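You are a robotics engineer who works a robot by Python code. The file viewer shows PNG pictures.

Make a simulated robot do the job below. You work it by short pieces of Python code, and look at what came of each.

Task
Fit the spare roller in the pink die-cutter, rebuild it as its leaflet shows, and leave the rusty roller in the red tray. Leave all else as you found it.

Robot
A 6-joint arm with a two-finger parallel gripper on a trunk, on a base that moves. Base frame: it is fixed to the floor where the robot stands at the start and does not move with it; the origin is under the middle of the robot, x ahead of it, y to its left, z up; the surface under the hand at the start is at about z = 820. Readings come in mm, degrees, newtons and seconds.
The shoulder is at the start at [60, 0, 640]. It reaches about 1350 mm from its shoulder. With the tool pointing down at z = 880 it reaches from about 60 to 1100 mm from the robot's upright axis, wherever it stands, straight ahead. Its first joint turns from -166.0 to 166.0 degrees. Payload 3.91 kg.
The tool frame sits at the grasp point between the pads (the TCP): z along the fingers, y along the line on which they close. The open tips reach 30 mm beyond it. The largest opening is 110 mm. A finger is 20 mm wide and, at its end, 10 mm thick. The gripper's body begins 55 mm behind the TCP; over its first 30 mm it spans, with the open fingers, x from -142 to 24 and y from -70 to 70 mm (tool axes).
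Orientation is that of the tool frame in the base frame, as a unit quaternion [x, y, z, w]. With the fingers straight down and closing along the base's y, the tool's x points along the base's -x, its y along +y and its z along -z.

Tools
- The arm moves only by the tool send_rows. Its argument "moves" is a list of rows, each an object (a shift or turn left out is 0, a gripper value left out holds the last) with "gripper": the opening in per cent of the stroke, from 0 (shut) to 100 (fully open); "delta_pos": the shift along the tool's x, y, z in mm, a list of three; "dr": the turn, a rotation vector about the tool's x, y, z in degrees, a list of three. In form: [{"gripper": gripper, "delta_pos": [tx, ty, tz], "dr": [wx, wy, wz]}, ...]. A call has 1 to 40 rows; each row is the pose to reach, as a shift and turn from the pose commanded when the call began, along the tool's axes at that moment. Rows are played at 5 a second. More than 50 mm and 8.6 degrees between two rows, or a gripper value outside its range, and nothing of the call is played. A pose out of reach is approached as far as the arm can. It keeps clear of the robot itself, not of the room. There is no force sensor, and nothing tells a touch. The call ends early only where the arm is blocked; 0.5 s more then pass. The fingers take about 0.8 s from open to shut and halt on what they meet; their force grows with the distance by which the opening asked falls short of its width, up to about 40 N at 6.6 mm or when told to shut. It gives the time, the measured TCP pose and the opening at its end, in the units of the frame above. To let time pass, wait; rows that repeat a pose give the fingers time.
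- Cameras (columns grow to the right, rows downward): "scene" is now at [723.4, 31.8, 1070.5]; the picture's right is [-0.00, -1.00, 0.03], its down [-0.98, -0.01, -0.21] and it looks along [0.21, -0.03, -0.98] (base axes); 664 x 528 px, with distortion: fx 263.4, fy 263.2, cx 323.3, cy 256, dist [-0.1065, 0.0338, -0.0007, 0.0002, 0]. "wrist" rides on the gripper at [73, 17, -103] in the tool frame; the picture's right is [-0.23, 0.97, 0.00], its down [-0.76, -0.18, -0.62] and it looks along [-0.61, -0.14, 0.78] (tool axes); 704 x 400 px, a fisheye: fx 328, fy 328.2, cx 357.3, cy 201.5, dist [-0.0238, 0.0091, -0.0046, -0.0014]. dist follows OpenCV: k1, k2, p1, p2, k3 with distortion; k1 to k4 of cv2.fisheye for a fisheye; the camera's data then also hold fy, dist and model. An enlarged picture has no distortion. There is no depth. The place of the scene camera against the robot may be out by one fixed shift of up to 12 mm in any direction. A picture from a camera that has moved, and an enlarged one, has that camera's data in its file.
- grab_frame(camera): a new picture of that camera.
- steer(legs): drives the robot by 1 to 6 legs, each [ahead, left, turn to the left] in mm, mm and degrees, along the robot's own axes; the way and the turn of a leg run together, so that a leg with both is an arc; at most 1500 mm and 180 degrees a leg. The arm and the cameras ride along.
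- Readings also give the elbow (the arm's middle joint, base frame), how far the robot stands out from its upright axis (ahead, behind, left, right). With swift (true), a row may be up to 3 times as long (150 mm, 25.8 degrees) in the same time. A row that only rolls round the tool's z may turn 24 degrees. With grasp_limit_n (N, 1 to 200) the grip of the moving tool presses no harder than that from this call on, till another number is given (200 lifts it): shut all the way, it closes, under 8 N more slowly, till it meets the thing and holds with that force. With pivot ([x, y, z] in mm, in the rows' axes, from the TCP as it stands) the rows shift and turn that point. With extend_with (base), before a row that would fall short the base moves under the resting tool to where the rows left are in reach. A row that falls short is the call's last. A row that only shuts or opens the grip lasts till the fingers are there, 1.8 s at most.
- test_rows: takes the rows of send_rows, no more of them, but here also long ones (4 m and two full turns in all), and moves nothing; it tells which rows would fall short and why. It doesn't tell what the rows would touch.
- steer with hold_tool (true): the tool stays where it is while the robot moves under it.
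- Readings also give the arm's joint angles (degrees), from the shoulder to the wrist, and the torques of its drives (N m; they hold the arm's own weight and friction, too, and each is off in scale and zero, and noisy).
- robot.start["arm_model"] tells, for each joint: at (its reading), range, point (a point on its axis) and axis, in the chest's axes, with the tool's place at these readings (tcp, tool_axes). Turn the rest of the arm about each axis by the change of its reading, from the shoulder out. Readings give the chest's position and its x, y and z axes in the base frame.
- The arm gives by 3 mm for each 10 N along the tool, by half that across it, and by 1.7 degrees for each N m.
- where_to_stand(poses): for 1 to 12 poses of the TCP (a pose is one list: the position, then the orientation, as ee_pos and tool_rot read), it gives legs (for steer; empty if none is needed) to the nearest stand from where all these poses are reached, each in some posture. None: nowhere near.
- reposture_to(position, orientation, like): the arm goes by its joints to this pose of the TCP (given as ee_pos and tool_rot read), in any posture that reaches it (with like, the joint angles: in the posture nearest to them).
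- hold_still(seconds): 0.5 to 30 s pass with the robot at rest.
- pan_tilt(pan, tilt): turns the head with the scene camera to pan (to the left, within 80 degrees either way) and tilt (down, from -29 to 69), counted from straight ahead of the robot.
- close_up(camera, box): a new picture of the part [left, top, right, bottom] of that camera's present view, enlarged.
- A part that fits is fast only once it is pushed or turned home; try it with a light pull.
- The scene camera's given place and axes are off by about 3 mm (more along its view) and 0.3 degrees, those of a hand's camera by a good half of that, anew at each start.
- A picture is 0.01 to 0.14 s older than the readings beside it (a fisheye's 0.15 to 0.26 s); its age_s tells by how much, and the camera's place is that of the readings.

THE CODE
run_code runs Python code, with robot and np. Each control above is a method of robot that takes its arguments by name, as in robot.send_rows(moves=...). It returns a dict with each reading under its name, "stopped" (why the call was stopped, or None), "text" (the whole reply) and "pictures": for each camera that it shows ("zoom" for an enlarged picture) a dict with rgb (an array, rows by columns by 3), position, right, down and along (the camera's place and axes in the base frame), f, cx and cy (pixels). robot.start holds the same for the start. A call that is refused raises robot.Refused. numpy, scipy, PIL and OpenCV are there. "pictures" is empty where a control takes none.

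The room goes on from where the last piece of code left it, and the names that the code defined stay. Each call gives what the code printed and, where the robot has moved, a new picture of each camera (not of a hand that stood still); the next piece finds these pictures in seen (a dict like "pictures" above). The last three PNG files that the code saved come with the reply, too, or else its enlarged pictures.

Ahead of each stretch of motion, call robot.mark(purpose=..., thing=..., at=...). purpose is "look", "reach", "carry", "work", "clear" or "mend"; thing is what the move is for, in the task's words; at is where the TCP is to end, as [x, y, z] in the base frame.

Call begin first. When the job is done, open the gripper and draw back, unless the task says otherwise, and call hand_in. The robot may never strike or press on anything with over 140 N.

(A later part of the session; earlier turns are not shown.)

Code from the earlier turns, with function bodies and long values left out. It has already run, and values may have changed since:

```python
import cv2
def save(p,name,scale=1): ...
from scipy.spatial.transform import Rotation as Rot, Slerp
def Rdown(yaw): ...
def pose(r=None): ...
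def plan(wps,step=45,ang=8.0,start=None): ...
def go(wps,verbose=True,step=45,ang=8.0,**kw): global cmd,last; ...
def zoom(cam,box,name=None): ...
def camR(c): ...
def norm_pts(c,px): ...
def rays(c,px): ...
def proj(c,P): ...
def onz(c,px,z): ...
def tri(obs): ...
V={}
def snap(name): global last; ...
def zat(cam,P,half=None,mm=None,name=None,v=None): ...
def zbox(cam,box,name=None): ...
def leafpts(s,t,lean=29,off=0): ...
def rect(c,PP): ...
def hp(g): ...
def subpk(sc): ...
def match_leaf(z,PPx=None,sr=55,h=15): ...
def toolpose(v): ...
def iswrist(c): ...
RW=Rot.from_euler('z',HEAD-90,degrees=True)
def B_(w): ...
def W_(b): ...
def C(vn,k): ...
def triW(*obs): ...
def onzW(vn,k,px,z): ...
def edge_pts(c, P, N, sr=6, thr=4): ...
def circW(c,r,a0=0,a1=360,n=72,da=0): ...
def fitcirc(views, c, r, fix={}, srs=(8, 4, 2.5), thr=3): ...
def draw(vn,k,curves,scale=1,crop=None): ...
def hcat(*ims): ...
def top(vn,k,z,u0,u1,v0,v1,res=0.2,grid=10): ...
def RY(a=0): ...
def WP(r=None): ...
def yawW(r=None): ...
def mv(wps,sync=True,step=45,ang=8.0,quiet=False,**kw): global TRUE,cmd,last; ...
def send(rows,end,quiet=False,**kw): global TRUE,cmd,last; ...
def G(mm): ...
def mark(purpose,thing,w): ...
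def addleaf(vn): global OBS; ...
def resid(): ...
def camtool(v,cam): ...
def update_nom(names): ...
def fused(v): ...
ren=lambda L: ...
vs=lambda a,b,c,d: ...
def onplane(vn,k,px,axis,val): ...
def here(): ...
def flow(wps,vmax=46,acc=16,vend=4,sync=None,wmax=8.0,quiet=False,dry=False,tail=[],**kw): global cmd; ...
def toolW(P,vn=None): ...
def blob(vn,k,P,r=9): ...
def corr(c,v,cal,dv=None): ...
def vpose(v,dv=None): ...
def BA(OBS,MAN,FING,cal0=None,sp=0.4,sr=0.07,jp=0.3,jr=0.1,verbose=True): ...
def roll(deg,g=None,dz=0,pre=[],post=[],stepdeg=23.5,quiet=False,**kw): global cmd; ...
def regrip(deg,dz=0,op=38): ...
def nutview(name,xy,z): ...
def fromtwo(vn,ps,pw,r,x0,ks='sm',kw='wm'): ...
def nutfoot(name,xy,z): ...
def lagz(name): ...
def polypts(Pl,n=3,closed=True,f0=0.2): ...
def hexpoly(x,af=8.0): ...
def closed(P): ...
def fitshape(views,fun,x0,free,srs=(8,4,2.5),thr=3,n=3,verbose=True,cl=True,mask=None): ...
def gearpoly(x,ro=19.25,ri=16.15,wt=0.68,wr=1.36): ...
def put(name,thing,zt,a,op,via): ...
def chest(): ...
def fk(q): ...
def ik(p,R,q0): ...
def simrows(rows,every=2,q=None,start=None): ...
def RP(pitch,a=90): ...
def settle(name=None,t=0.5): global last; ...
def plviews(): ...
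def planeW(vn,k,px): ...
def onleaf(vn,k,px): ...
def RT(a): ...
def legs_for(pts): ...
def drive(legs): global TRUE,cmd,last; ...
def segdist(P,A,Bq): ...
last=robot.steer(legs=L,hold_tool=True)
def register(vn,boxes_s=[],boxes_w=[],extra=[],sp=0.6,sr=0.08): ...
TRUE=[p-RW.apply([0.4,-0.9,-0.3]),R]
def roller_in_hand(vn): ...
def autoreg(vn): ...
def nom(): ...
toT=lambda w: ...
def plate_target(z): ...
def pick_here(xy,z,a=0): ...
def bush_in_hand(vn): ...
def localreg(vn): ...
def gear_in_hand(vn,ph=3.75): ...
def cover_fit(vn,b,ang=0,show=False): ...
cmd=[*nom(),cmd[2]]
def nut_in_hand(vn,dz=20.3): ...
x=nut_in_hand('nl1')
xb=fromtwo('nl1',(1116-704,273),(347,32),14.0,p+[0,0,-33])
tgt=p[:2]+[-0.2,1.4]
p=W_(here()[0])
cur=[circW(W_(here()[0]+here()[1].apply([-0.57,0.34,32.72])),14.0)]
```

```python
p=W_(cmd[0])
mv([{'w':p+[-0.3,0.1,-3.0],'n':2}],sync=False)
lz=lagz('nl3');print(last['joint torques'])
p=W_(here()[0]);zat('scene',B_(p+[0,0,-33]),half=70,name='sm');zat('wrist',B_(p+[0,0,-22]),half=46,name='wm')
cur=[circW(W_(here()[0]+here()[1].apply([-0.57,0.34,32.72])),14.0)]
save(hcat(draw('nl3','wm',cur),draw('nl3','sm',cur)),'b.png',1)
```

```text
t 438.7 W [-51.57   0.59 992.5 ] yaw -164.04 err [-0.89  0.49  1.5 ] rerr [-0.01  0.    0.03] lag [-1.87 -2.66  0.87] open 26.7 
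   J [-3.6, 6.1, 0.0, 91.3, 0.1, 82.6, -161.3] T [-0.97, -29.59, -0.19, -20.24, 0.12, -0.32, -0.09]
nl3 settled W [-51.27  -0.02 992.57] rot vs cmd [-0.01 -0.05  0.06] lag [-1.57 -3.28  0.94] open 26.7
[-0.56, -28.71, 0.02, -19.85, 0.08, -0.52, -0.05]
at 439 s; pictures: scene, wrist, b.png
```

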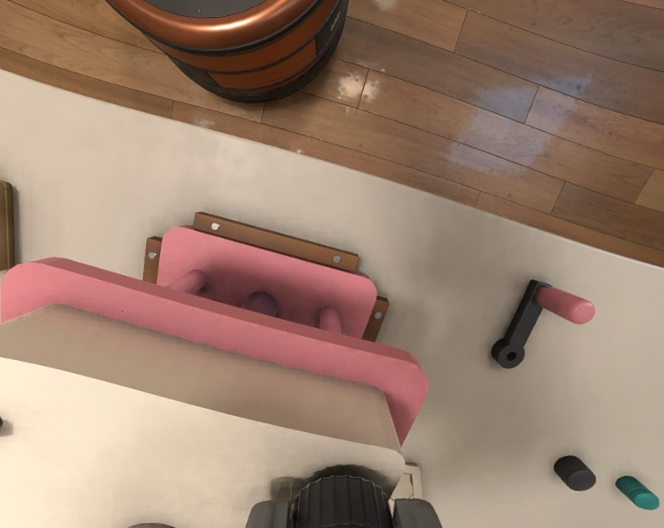

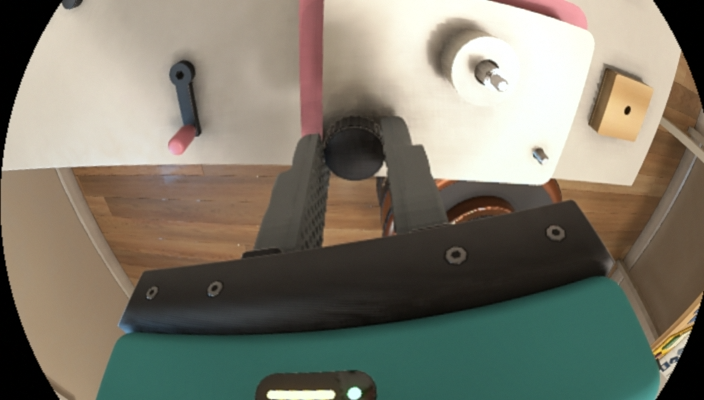

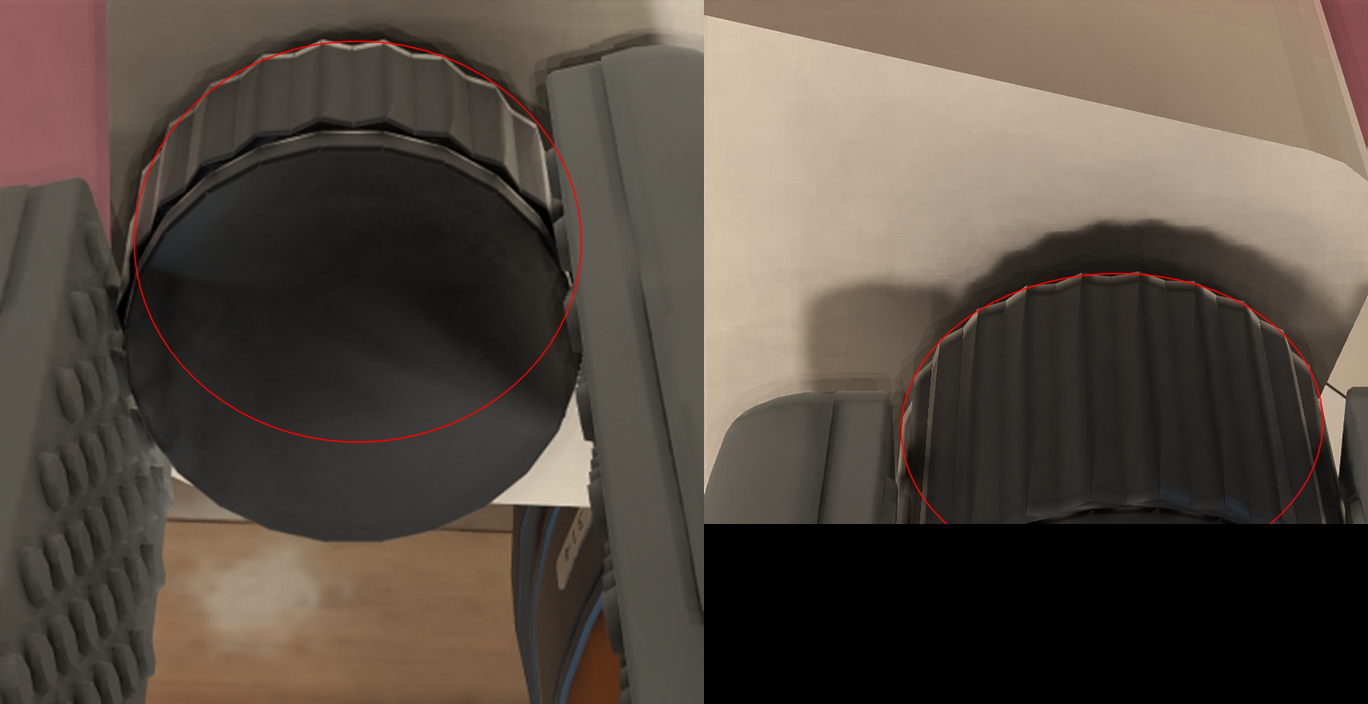

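```python
def rollp(deg,c=(0,0),dz=0,shift=(0,0),g=None,pre=[],post=[],stepdeg=23.5,quiet=False,**kw):
    """roll about an axis through tool point c; shift: extra work-frame shift spread over the turn"""
    global cmd
    g=cmd[2] if g is None else g
    n=int(np.ceil(abs(deg)/stepdeg));rows=list(pre);c=np.array([c[0],c[1],0.]);s=cmd[1].inv().apply(RW.apply([shift[0],shift[1],dz]))
    for i in range(1,n+1):
        R=Rot.from_rotvec([0,0,-np.radians(deg*i/n)]);d=c-R.apply(c)+s*i/n
        rows.append({'gripper':float(g),'delta_pos':[float(t) for t in d],'dr':[0,0,float(-deg*i/n)]})
    for gg in post: rows.append({**rows[-1],'gripper':float(gg)})
    end=[cmd[0]+cmd[1].apply(d),cmd[1]*R,rows[-1]['gripper']]
    return send(rows,end,quiet,**kw)
mark('work','first thumb nut',[-50.2,-0.2,988.3])
try:
    rollp(-326,c=(-0.57,0.34),dz=-0.9,shift=(0.2,-0.5))
except robot.Refused as e:
    print('refused',e);roll(-326,dz=-0.9)
lz=lagz('nl4');print(last['joint torques'])
def nutlook(vn):
    p=W_(here()[0]);zat('scene',B_(p+[0,0,-33]),half=70,name='sm');zat('wrist',B_(p+[0,0,-22]),half=46,name='wm')
    cur=[circW(W_(here()[0]+here()[1].apply([-0.57,0.34,32.72])),14.0)]
    save(hcat(draw(vn,'wm',cur),draw(vn,'sm',cur)),'b.png',1)
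nutlook('nl4')
```

```text
t 442.7 W [-51.31   0.75 991.3 ] yaw -129.88 err [-0.66  1.49  1.2 ] rerr [0.36 0.08 0.19] lag [-1.64 -1.66  0.57] open 26.7 
   J [-3.6, 6.0, 0.0, 91.5, -0.1, 82.2, 164.5] T [-0.11, -28.22, -0.01, -18.08, -0.04, 0.09, -0.12]
nl4 settled W [-51.3    0.23 991.78] rot vs cmd [0.37 0.08 0.13] lag [-1.63 -2.18  1.06] open 26.7
[-0.02, -28.39, -0.21, -17.8, -0.15, -0.06, -0.06]
at 443 s; pictures: scene, wrist, b.png
```

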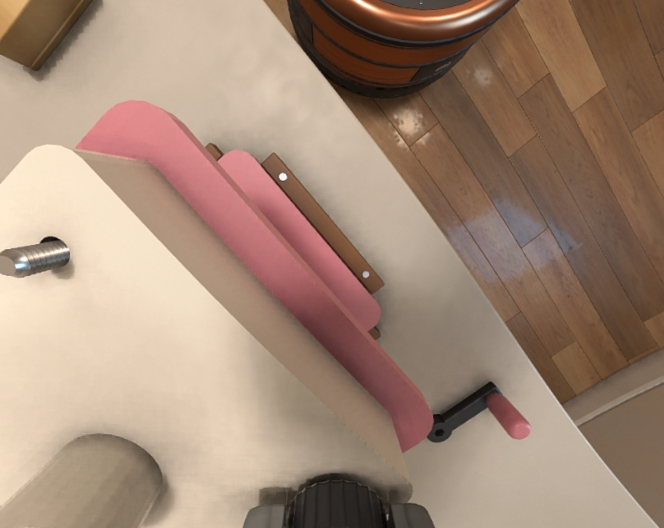

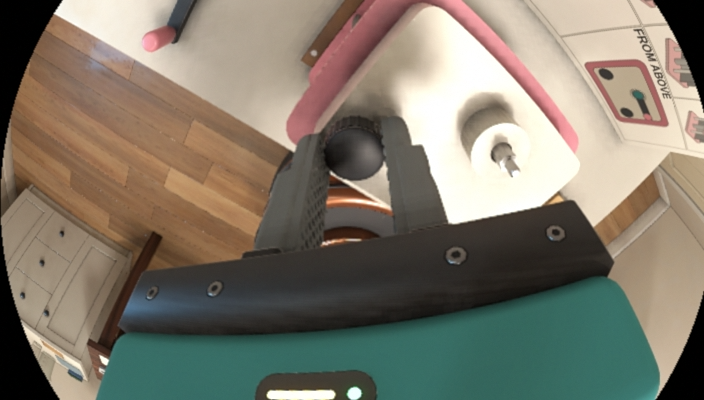

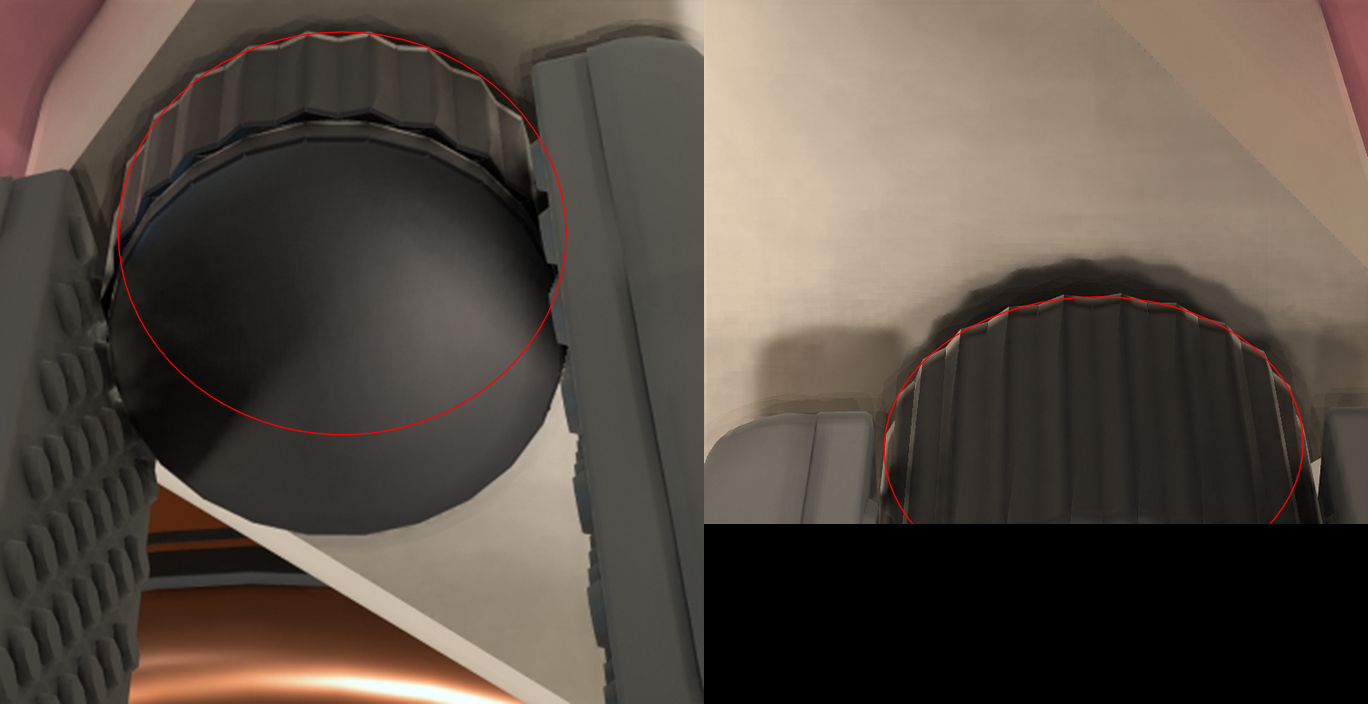

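```python
def regrip2(deg,dz=0,shift=(0,0),op=38):
    rollp(deg,g=G(op),dz=dz,shift=shift,pre=[{'gripper':G(op),'delta_pos':[0,0,0],'dr':[0,0,0]}],post=[0],quiet=True)
sh=RW.inv().apply(here()[1].apply([-0.57,0.34,0]))[:2];print(sh)
for i in range(3):
    regrip2(326,dz=1.5 if i==0 else 0,shift=sh if i==0 else (0,0))
    print('regripped',last['opening'],WP())
    r=rollp(-326,dz=-0.9)
    if r['stopped'] or abs(r['joint torques'][6])>0.3: break
lz=lagz('nl5');print(last['joint torques']);nutlook('nl5')
```

```text
[ 0.66 -0.11]
regripped 25.6 [-51.14  -0.32 991.3 ]
t 450.9 W [-50.47  -0.27 988.7 ] yaw -130.11 err [-0.48  0.58 -2.  ] rerr [ 0.13  0.18 -0.03] lag [-1.46 -2.57 -2.63] open 25.6 
   J [-3.5, 5.9, 0.0, 91.7, 0.2, 82.3, 164.5] T [0.11, -33.98, -0.18, -22.17, 0.02, -0.19, -0.05]
regripped 25.7 [-51.13  -0.54 990.4 ]
t 458.6 W [-50.51   0.18 989.1 ] yaw -129.77 err [-0.51  1.03 -0.7 ] rerr [-0.05  0.03  0.31] lag [-1.49 -2.13 -1.33] open 25.7 
   J [-3.5, 5.9, 0.0, 91.8, 0.1, 82.3, 164.5] T [0.09, -31.69, -0.3, -20.4, -0.45, 0.09, -0.19]
regripped 26.5 [-50.57   0.49 988.8 ]
t 466.2 W [-51.04   0.1  987.7 ] yaw -129.88 err [-1.04  0.94 -1.2 ] rerr [-0.04  0.19  0.19] lag [-2.02 -2.22 -1.83] open 26.5 
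   J [-3.5, 6.0, 0.0, 91.8, 0.1, 82.2, 164.5] T [0.26, -31.74, -0.08, -20.7, -0.36, 0.05, -0.15]
nl5 settled W [-50.59  -0.07 988.34] rot vs cmd [-0.03  0.12  0.08] lag [-1.57 -2.38 -1.19] open 26.5
[0.61, -31.48, -0.27, -20.62, -0.21, -0.04, -0.14]
at 467 s; pictures: scene, wrist, b.png
```

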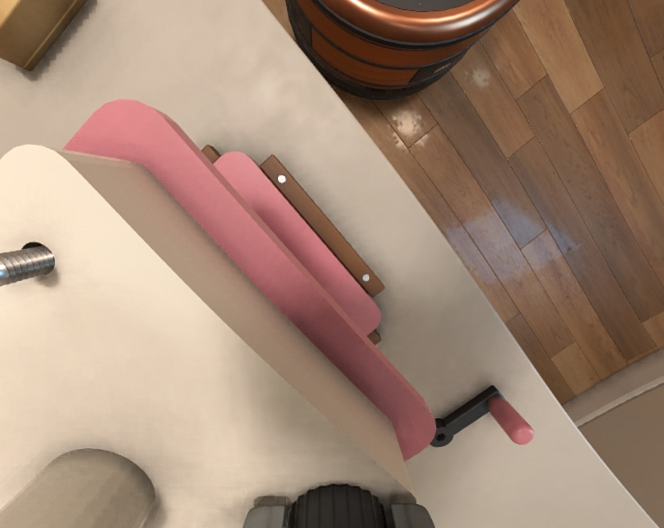

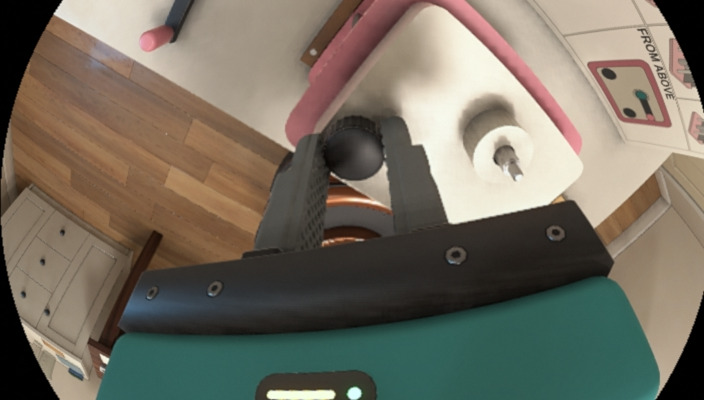

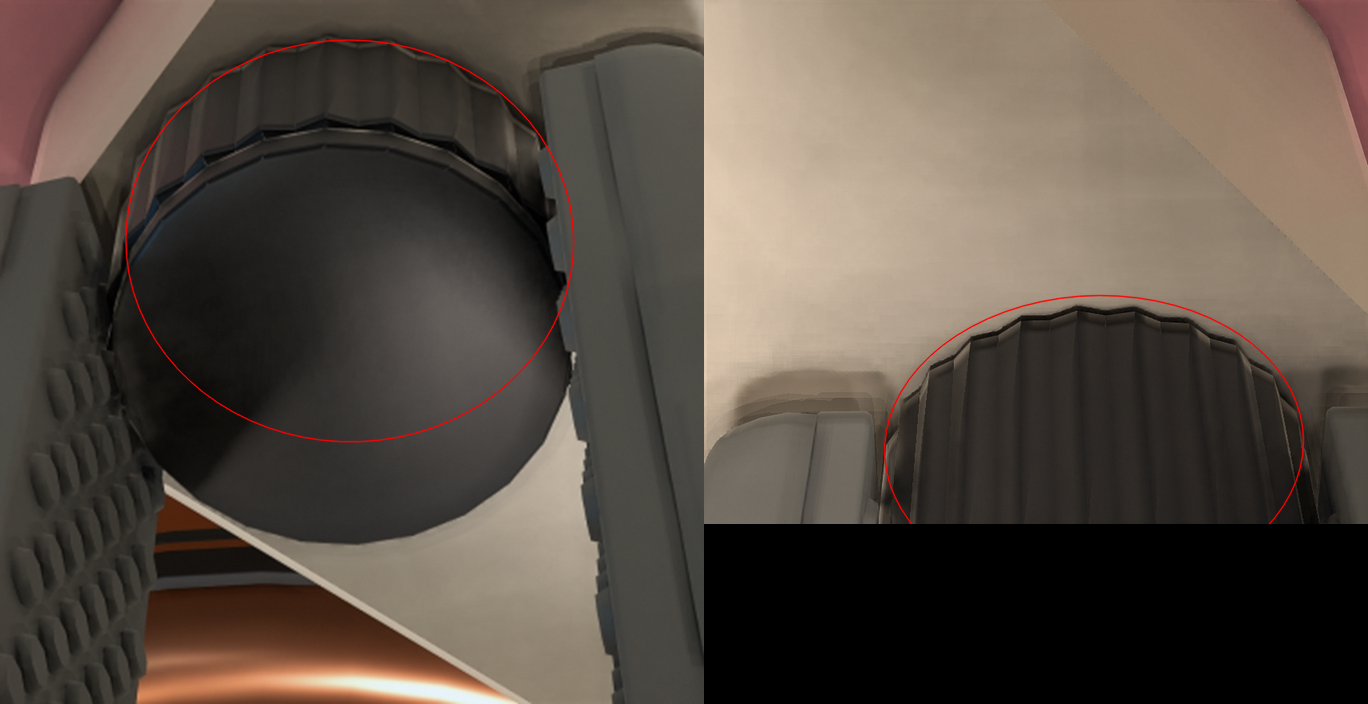

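```python
regrip2(326,dz=0.0)
print('regripped',last['opening'],WP())
tot=0
def tq(): return last['joint torques'][6]
def rerrz(): return RW.inv().apply(np.degrees((pose()[1]*TRUE[1].inv()).as_rotvec()))[2]
for d in [165,40,30,30,30,30]:
    r=rollp(-d,dz=-0.9*d/326,quiet=True);tot+=d
    print(tot,'J7 torque',tq(),'rerr',round(rerrz(),2),WP(),r['opening'],r['stopped'])
    if r['stopped'] or abs(tq())>0.33: break
lz=lagz('nl6');print(last['joint torques']);nutlook('nl6')
```

```text
regripped 26.5 [-50.52  -0.18 988.5 ]
165 J7 torque 0.2 rerr 1.04 [-50.76   0.03 988.1 ] 26.5 None
205 J7 torque -0.02 rerr 0.63 [-49.75  -0.3  987.2 ] 26.1 None
235 J7 torque 0.51 rerr 1.38 [-49.84  -0.35 987.1 ] 25.4 None
nl6 settled W [-50.33  -0.02 987.87] rot vs cmd [0.04 0.29 1.04] lag [-1.31 -2.34 -1.01] open 25.4
[0.93, -32.17, -0.13, -20.26, -0.38, 0.04, 0.29]
at 476 s; pictures: scene, wrist, b.png
```

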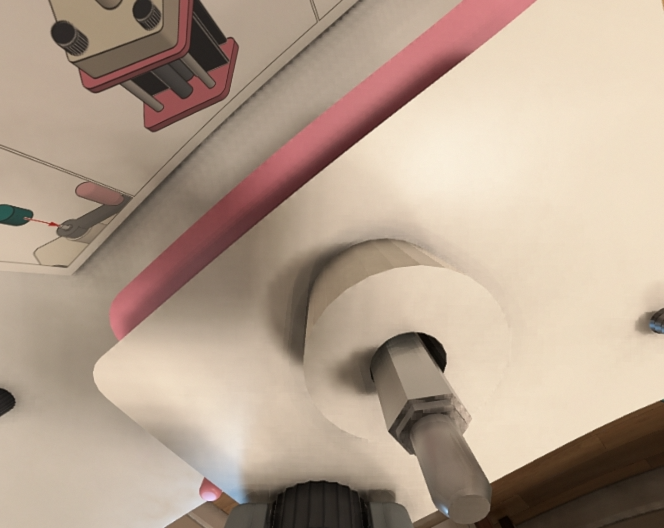

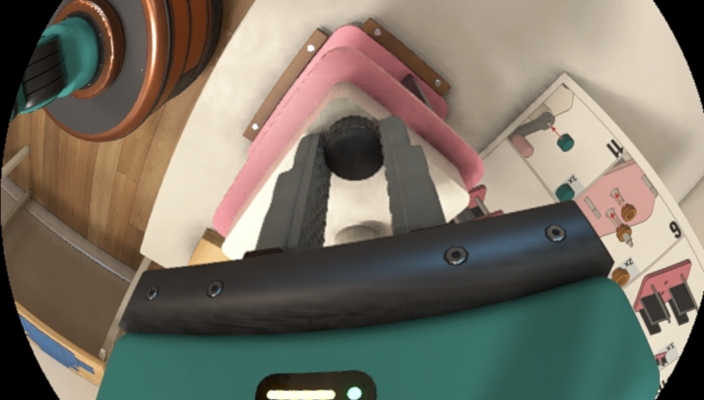

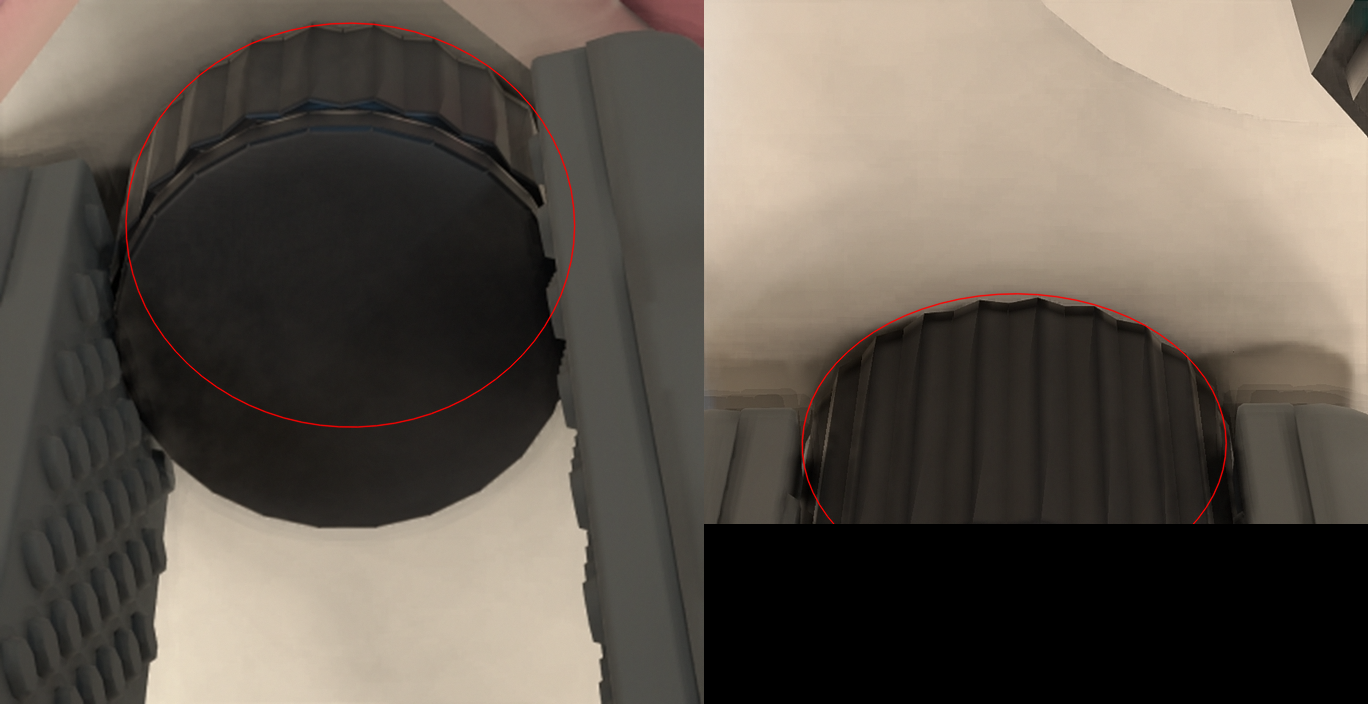

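```python
def knurl(x,n=24,ro=14.0,ri=13.4):
    L=[]
    for i in range(n):
        for da,r in((0,ro),(180/n,ri)):
            a=np.radians(x[3]+i*360/n+da);L.append([x[0]+r*np.cos(a),x[1]+r*np.sin(a),x[2]])
    return np.array(L)
def ridge_phase(vn,c):
    # ridge tips on the lower outline, seen from the scene camera: angle of the tips about centre c
    cc=C(vn,'sm');a=yawW() if vn is None else None
    g=cv2.cvtColor(cc['rgb'],cv2.COLOR_RGB2GRAY).astype(float)
    p,R=vpose(V[vn]);fw=RW.inv().apply(R.apply([-1,0,0]));a0=np.degrees(np.arctan2(fw[1],fw[0]))
    A=np.arange(a0-45,a0+45,0.25);rr=np.arange(12,16,0.02);out=[]
    for a in A:
        P=np.c_[c[0]+rr*np.cos(np.radians(a)),c[1]+rr*np.sin(np.radians(a)),np.full(len(rr),c[2])];px=proj(cc,B_(P))
        v=cv2.remap(g.astype(np.float32),px[:,0:1].astype(np.float32),px[:,1:2].astype(np.float32),cv2.INTER_LINEAR)[:,0]
        th=(v[:20].mean()+v[-20:].mean())/2;out.append(rr[np.where(v<th)[0].max()])
    out=np.array(out);out=out-np.polyval(np.polyfit(A-a0,out,2),A-a0)
    z=(out*np.exp(1j*np.radians(A*24))).mean();return (np.degrees(np.angle(z))/24)%15,abs(z)
p=W_(here()[0]);cN=[p[0],p[1],955.6];print('before',ridge_phase('nl6',cN),yawW())
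r=rollp(-22,stepdeg=8,quiet=True);print('J7 torque',tq(),'rerr',round(rerrz(),2),WP(),r['opening'],r['stopped'])
lz=lagz('nl7');print(last['joint torques']);nutlook('nl7');print('after',ridge_phase('nl7',cN),yawW())
```

```text
before (np.float64(3.2114745550375345), np.float64(0.06576346734331373)) -38.03022543299522
J7 torque 0.29 rerr 1.05 [-49.8   -0.22 987.  ] 26.8 None
nl7 settled W [-50.54  -0.56 988.08] rot vs cmd [ 0.25 -0.    0.84] lag [-1.52 -2.88 -0.79] open 26.8
[-0.27, -31.85, -0.13, -20.59, -0.04, -0.08, 0.22]
after (np.float64(9.898388718267068), np.float64(0.08754640152628304)) -60.110742607402855
at 477 s; pictures: scene, wrist, b.png
```

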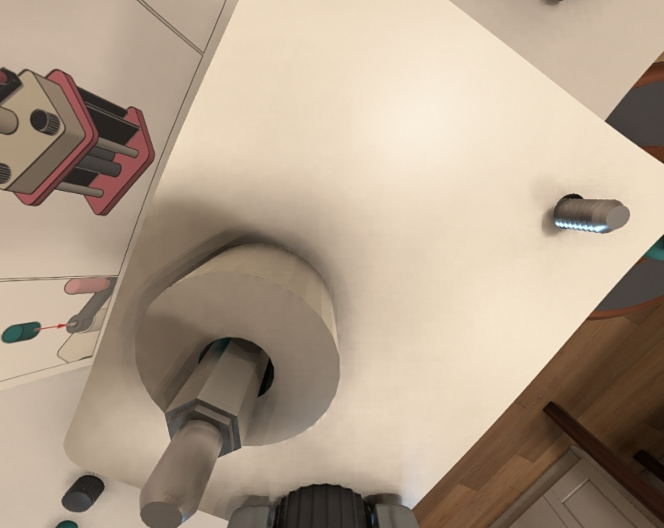

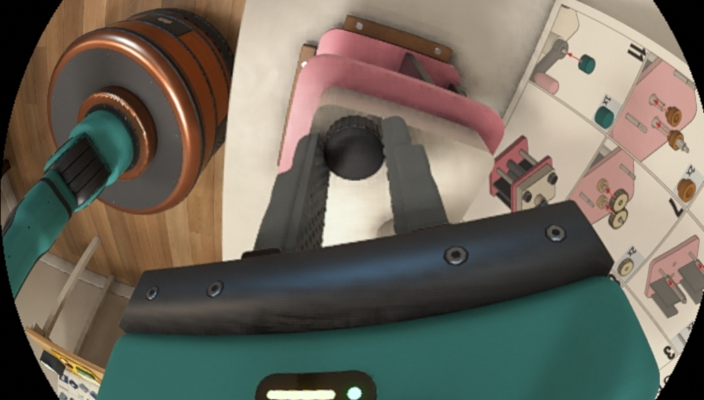

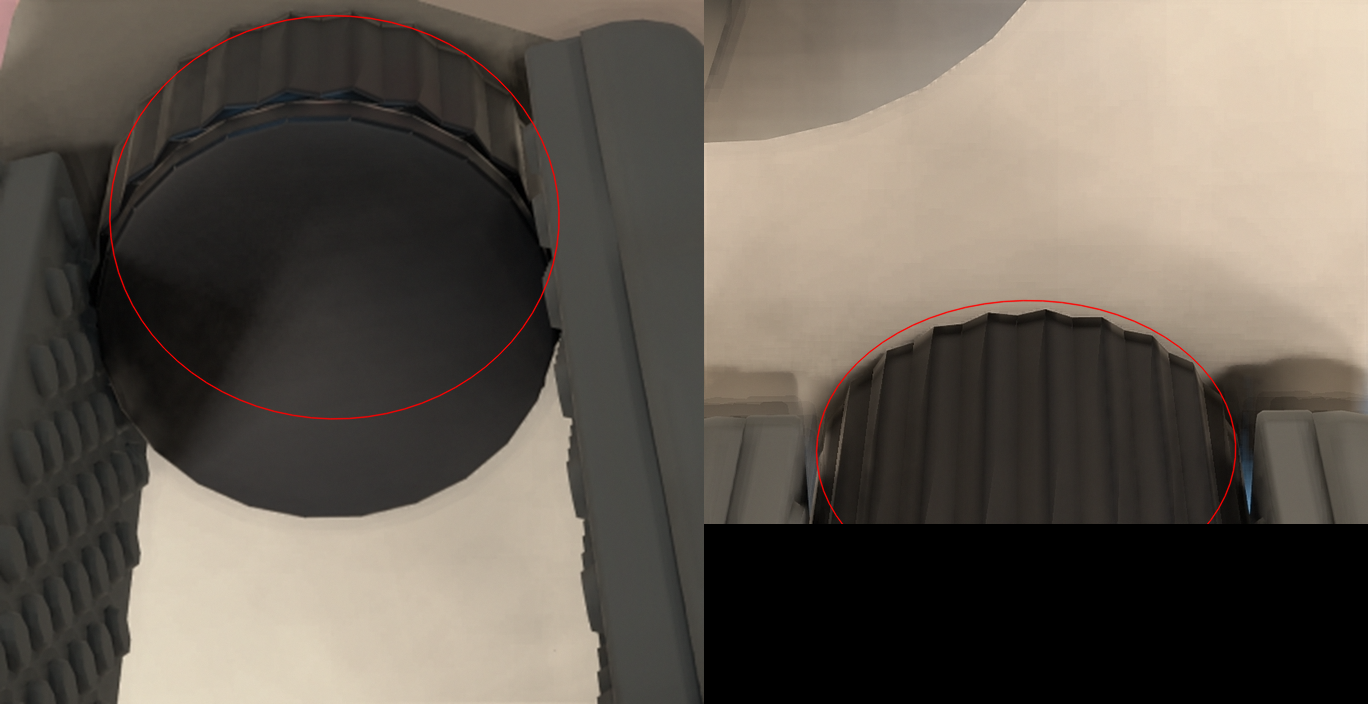

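```python
r=rollp(-33,stepdeg=8.5,quiet=True);print('J7 torque',tq(),'rerr',round(rerrz(),2),WP(),r['opening'],r['stopped'])
lz=lagz('nl8');print(last['joint torques']);nutlook('nl8')
def ridge2(vn,c):
    cc=C(vn,'sm');g=cv2.cvtColor(cc['rgb'],cv2.COLOR_RGB2GRAY).astype(np.float32)
    p,R=vpose(V[vn]);fw=RW.inv().apply(R.apply([-1,0,0]));a0=np.degrees(np.arctan2(fw[1],fw[0]));c=np.array(c,float)
    for it in range(3):
        A=np.arange(a0-52.5,a0+52.5,0.25);rr=np.arange(11.5,15.5,0.02);out=[]
        for a in A:
            P=np.c_[c[0]+rr*np.cos(np.radians(a)),c[1]+rr*np.sin(np.radians(a)),np.full(len(rr),c[2])];px=proj(cc,B_(P))
            v=cv2.remap(g,px[:,0:1].astype(np.float32),px[:,1:2].astype(np.float32),cv2.INTER_LINEAR)[:,0]
            th=(v[:20].mean()+v[-20:].mean())/2;out.append(rr[np.where(v<th)[0].max()])
        out=np.array(out);Ar=np.radians(A);M=np.c_[np.cos(Ar),np.sin(Ar),np.cos(24*Ar),np.sin(24*Ar)]
        s=np.linalg.lstsq(M,out-13.85,rcond=None)[0];c[:2]+=s[:2]
    return round(float(np.degrees(np.arctan2(s[3],s[2]))/24%15),1),c.round(2)
for k in('nl6','nl7','nl8'): print(k,ridge2(k,cN),V[k]['open'])
```

```text
J7 torque 0.41 rerr 1.24 [-50.03  -0.23 986.8 ] 25.7 None
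nl8 settled W [-50.25  -0.54 987.63] rot vs cmd [ 0.37 -0.09  0.93] lag [-1.23 -2.86 -1.25] open 25.7
[0.43, -31.88, -0.08, -20.39, 0.04, 0.33, 0.35]
nl6 (0.4, array([-50.25,   1.1 , 955.6 ])) 25.4
nl7 (10.3, array([-50.49,  -0.28, 955.6 ])) 26.8
nl8 (10.5, array([-49.45,  -0.36, 955.6 ])) 25.7
at 479 s; pictures: scene, wrist, b.png
```

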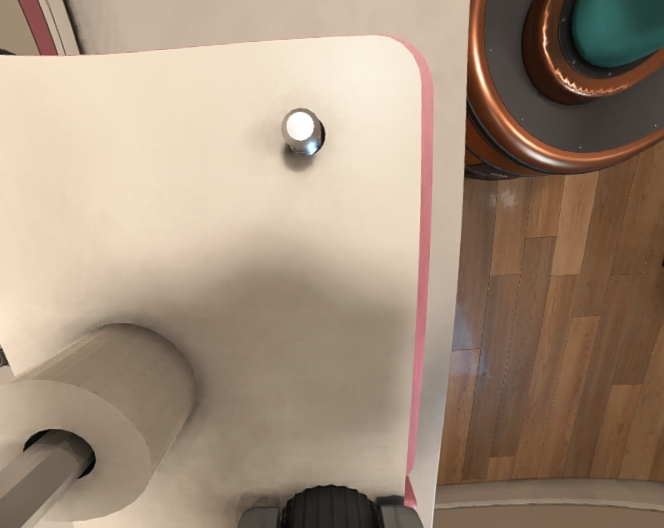

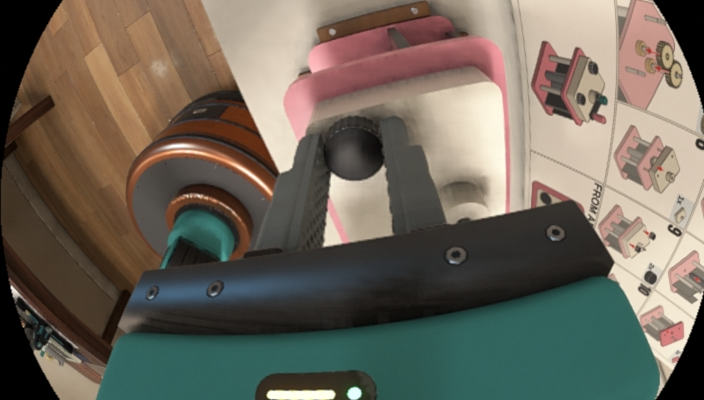

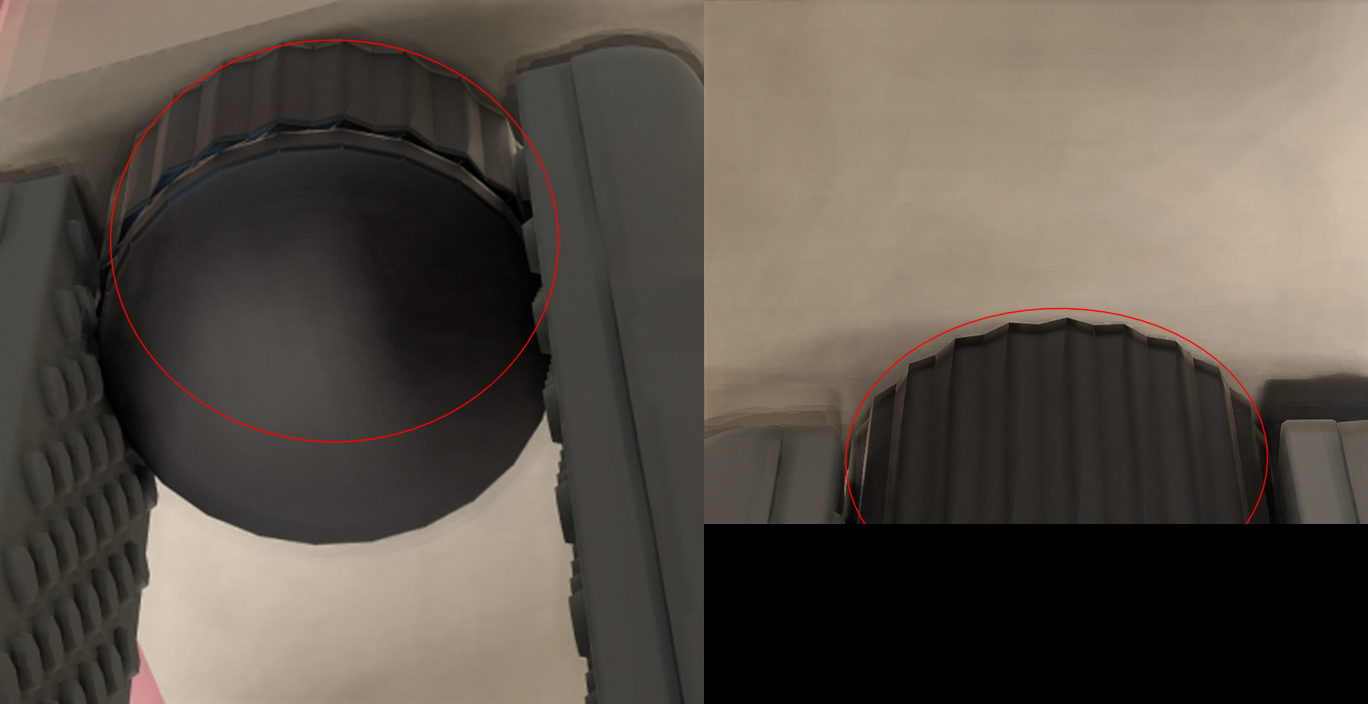

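```python
cmd=[*nom(),cmd[2]];p=W_(cmd[0]);z0=WP()[2]
mv([{'w':p+[0,0,2.0],'n':2}],sync=False,quiet=True);print('pull: rose',WP()[2]-z0,'lag',WP()[2]-TRUE[0][2],last['joint torques'])
mark('clear','first thumb nut',[-50,0,1020])
mv([{'g':G(42)}],sync=False,quiet=True)
mark('reach','second thumb nut',[-340.9,109.1,852.5])
p=W_(cmd[0]);a=yawW()
flow([{'w':[p[0],p[1],1008],'a':a+5},{'w':[-85,8,1026],'a':-65},{'w':[-200,50,1010],'a':-20},{'w':[-325,100,935],'a':28},{'w':[-340.9,109.1,878],'a':45}],vend=3)
settle('nr0')
c=[-340.4,109.1,832.6]
zat('wrist',B_(c),half=42,name='wm');zat('scene',B_(c),half=70,name='sm')
x=fitcirc([('nr0','wm',0,360),('nr0','sm',0,360)],c,13.21,srs=(12,6,3))
save(hcat(draw('nr0','wm',[circW(x[:3],x[3])]),draw('nr0','sm',[circW(x[:3],x[3])])),'b.png',1)
```

```text
pull: rose 0.0 lag -4.079429760429662 [0.43, -34.56, -0.17, -22.09, -0.16, 0.4, 0.21]
t 485.4 W [-341.66  107.73  877.5 ] yaw 45.03 err [-0.76 -1.37 -0.5 ] rerr [ 0.03 -0.41  0.03] lag [-1.76 -3.17 -0.8 ] open 41.8 
   J [-14.7, 34.8, 0.0, 61.3, -0.2, 83.8, 0.7] T [0.2, -60.11, -0.01, -20.72, 0.0, -0.24, -0.1]
nr0 settled W [-342.36  107.53  876.16] rot vs cmd [-0.02 -0.28  0.01] lag [-2.46 -3.37 -2.14] open 41.8
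circle [-340.24  109.73  832.45   13.23] med res px 0.54 n 89
at 486 s; pictures: scene, wrist, b.png
```

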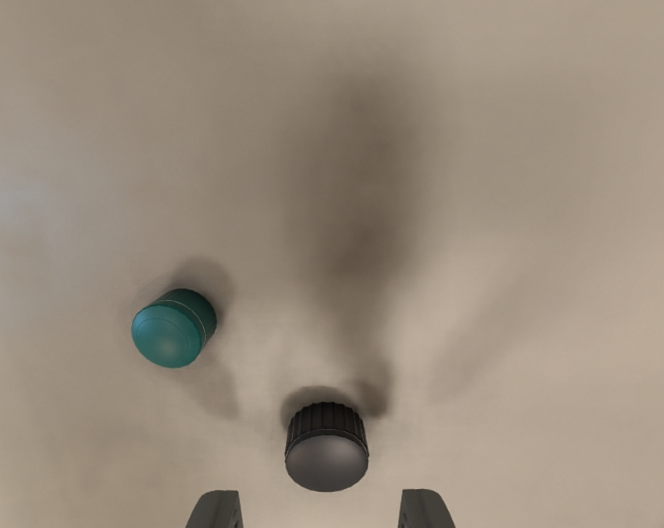

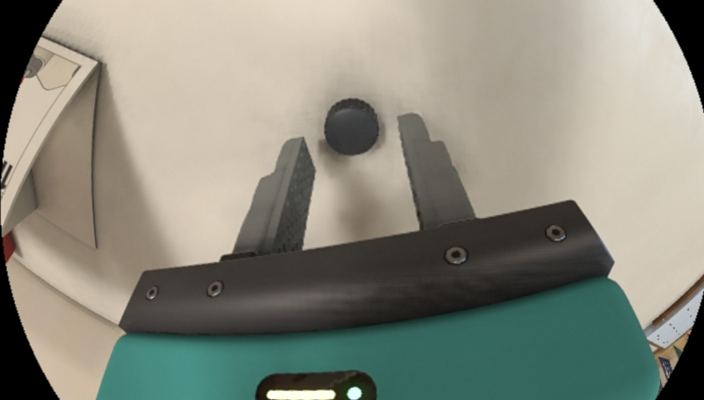

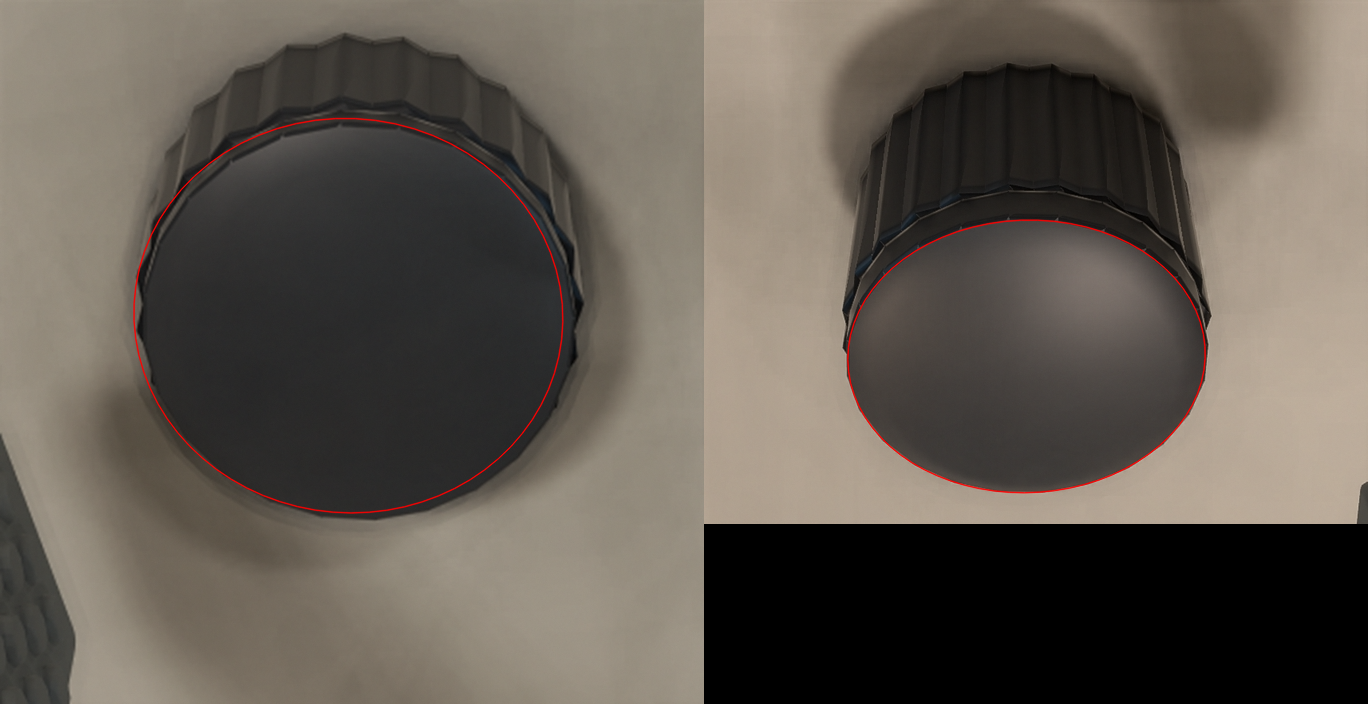

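```python
pick_here([-340.5,109.4],852.5,45)
mark('carry','second thumb nut',[49.8,-0.2,993])
flow([{'w':[-340.5,109.4,880],'a':51},{'w':[-295,88,968],'a':92},{'w':[-160,25,1036],'a':142},{'w':[15,-3,1038],'a':183},{'w':[49.8,-0.2,1022],'a':189}],sync=nom(),vend=3)
settle('nr1',0.8)
zat('scene',B_([49.8,-0.18,968]),half=50,name='sS')
y=fitcirc([('nr1','sS',0,360)],[49.8,-0.18,965],1.98,fix={2:965,3:1.98},srs=(16,7,3))
p=W_(here()[0]);zat('scene',B_(p+[0,0,-33]),half=70,name='sm');zat('wrist',B_(p+[0,0,-22]),half=46,name='wm')
def outline_centre(vn,p0):
    # nut's lower edge from the outlines of both cameras
    def tops(k):
        cc=C(vn,k);g=cv2.cvtColor(cc['rgb'],cv2.COLOR_RGB2GRAY);a=proj(cc,circW(p0,14.0,n=361));i=a[:,1].argmin();return a[i]
    return tops('sm'),tops('wm')
cur=[circW(W_(here()[0]+here()[1].apply([0,0.3,32.7])),14.0)]
print(outline_centre('nr1',W_(here()[0]+here()[1].apply([0,0.3,32.7]))))
save(hcat(draw('nr1','wm',cur),draw('nr1','sm',cur)),'b.png',1);save(draw('nr1','sS',[circW(y[:3],y[3])]),'c.png',1)
```

```text
gripped 26.3 [-341.41  109.28  853.2 ]
t 492.4 W [  48.52   -0.55 1022.1 ] yaw -171.23 err [-1.28 -0.35  0.1 ] rerr [-0.43 -0.16 -0.23] lag [-2.28 -2.15 -0.2 ] open 26.3 
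   J [4.3, 1.0, 0.0, 94.1, 0.1, 85.1, -162.1] T [0.02, -26.66, -0.16, -20.55, -0.06, 0.08, -0.1]
nr1 settled W [  48.91   -0.66 1021.93] rot vs cmd [-0.39 -0.12 -0.16] lag [-1.89 -2.26 -0.37] open 26.3
circle [ 48.91  -0.28 965.     1.98] med res px 0.22 n 67
(array([412.02, 273.84]), array([343.97,  23.66]))
at 493 s; pictures: scene, wrist, b.png, c.png
```

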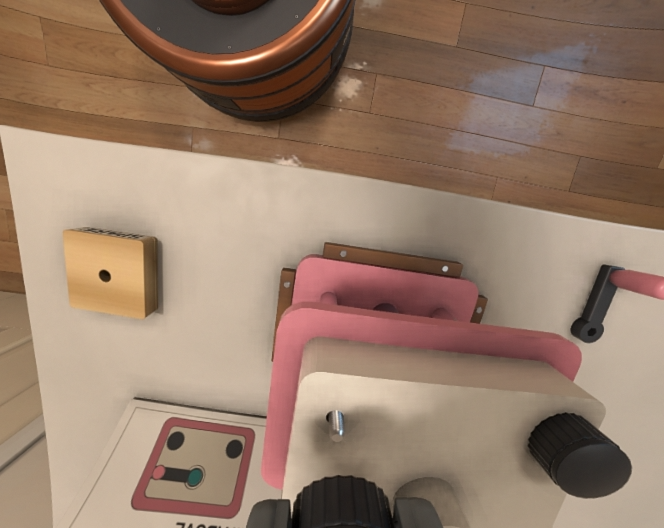

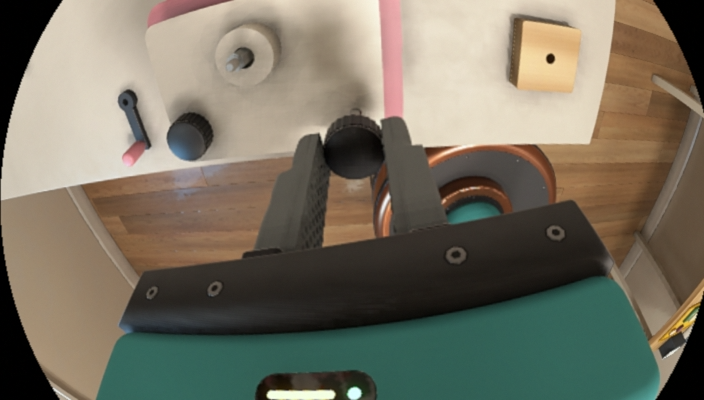

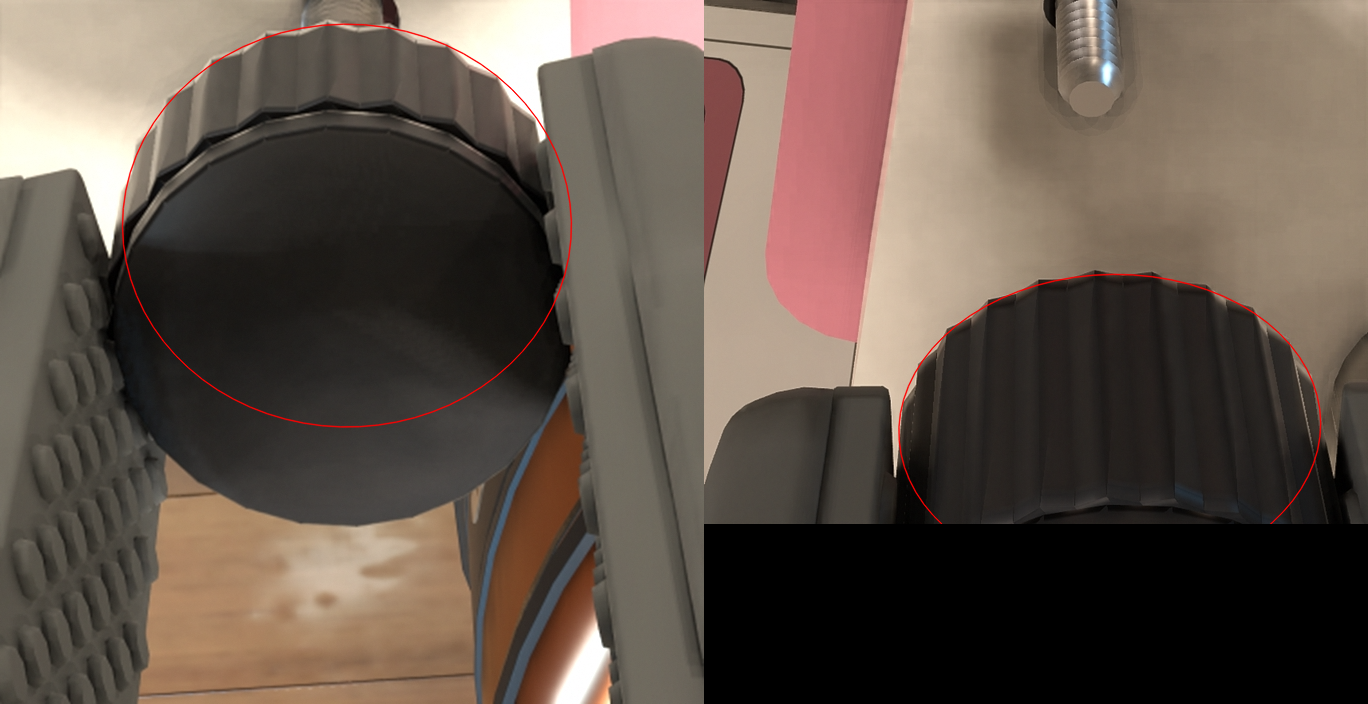

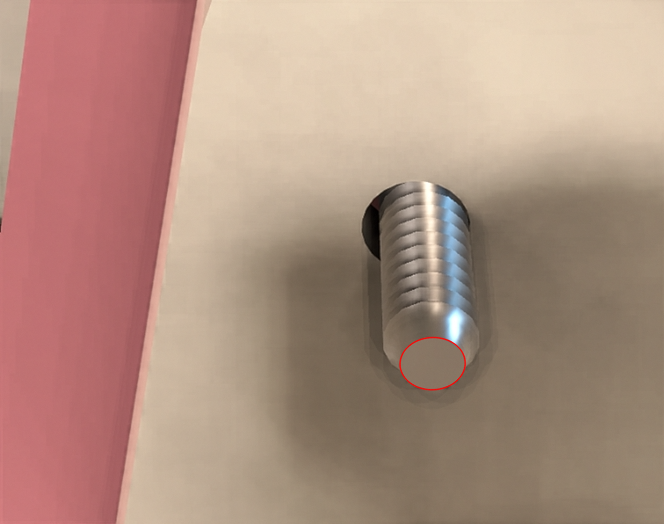

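```python
xb=fromtwo('nr1',(412,270),(344,20),14.0,p+[0,0,-33]);cT=toolW(xb,'nr1');print(xb,cT)
tgt=p[:2]+(y[:2]-xb[:2])+[0.1,-0.15];print(tgt)
flow([{'w':[*tgt,1003]},{'w':[*tgt,999.5],'v':3},{'w':[*tgt,991.6],'v':1.6}],sync=here(),vmax=14,vend=1.5)
lz=lagz('nr2');print(last['joint torques']);nutlook('nr2')
```

```text
[ 49.18  -0.73 988.93] [ 0.12  0.23 33.  ]
[48.73 -0.35]
t 495.1 W [ 49.94   0.18 993.  ] yaw -171.12 err [1.21 0.53 1.4 ] rerr [-0.11 -0.19  0.04] lag [-0.62 -1.93  1.02] open 26.2 
   J [4.2, 1.2, 0.0, 96.9, 0.0, 82.2, -161.9] T [-0.78, -25.88, -0.15, -19.78, 0.45, -0.47, -0.17]
nr2 settled W [ 49.15  -0.3  992.93] rot vs cmd [-0.06 -0.29  0.07] lag [-1.42 -2.42  0.95] open 26.2
[-0.99, -24.82, -0.27, -19.64, 0.34, -0.19, -0.05]
at 496 s; pictures: scene, wrist, b.png
```

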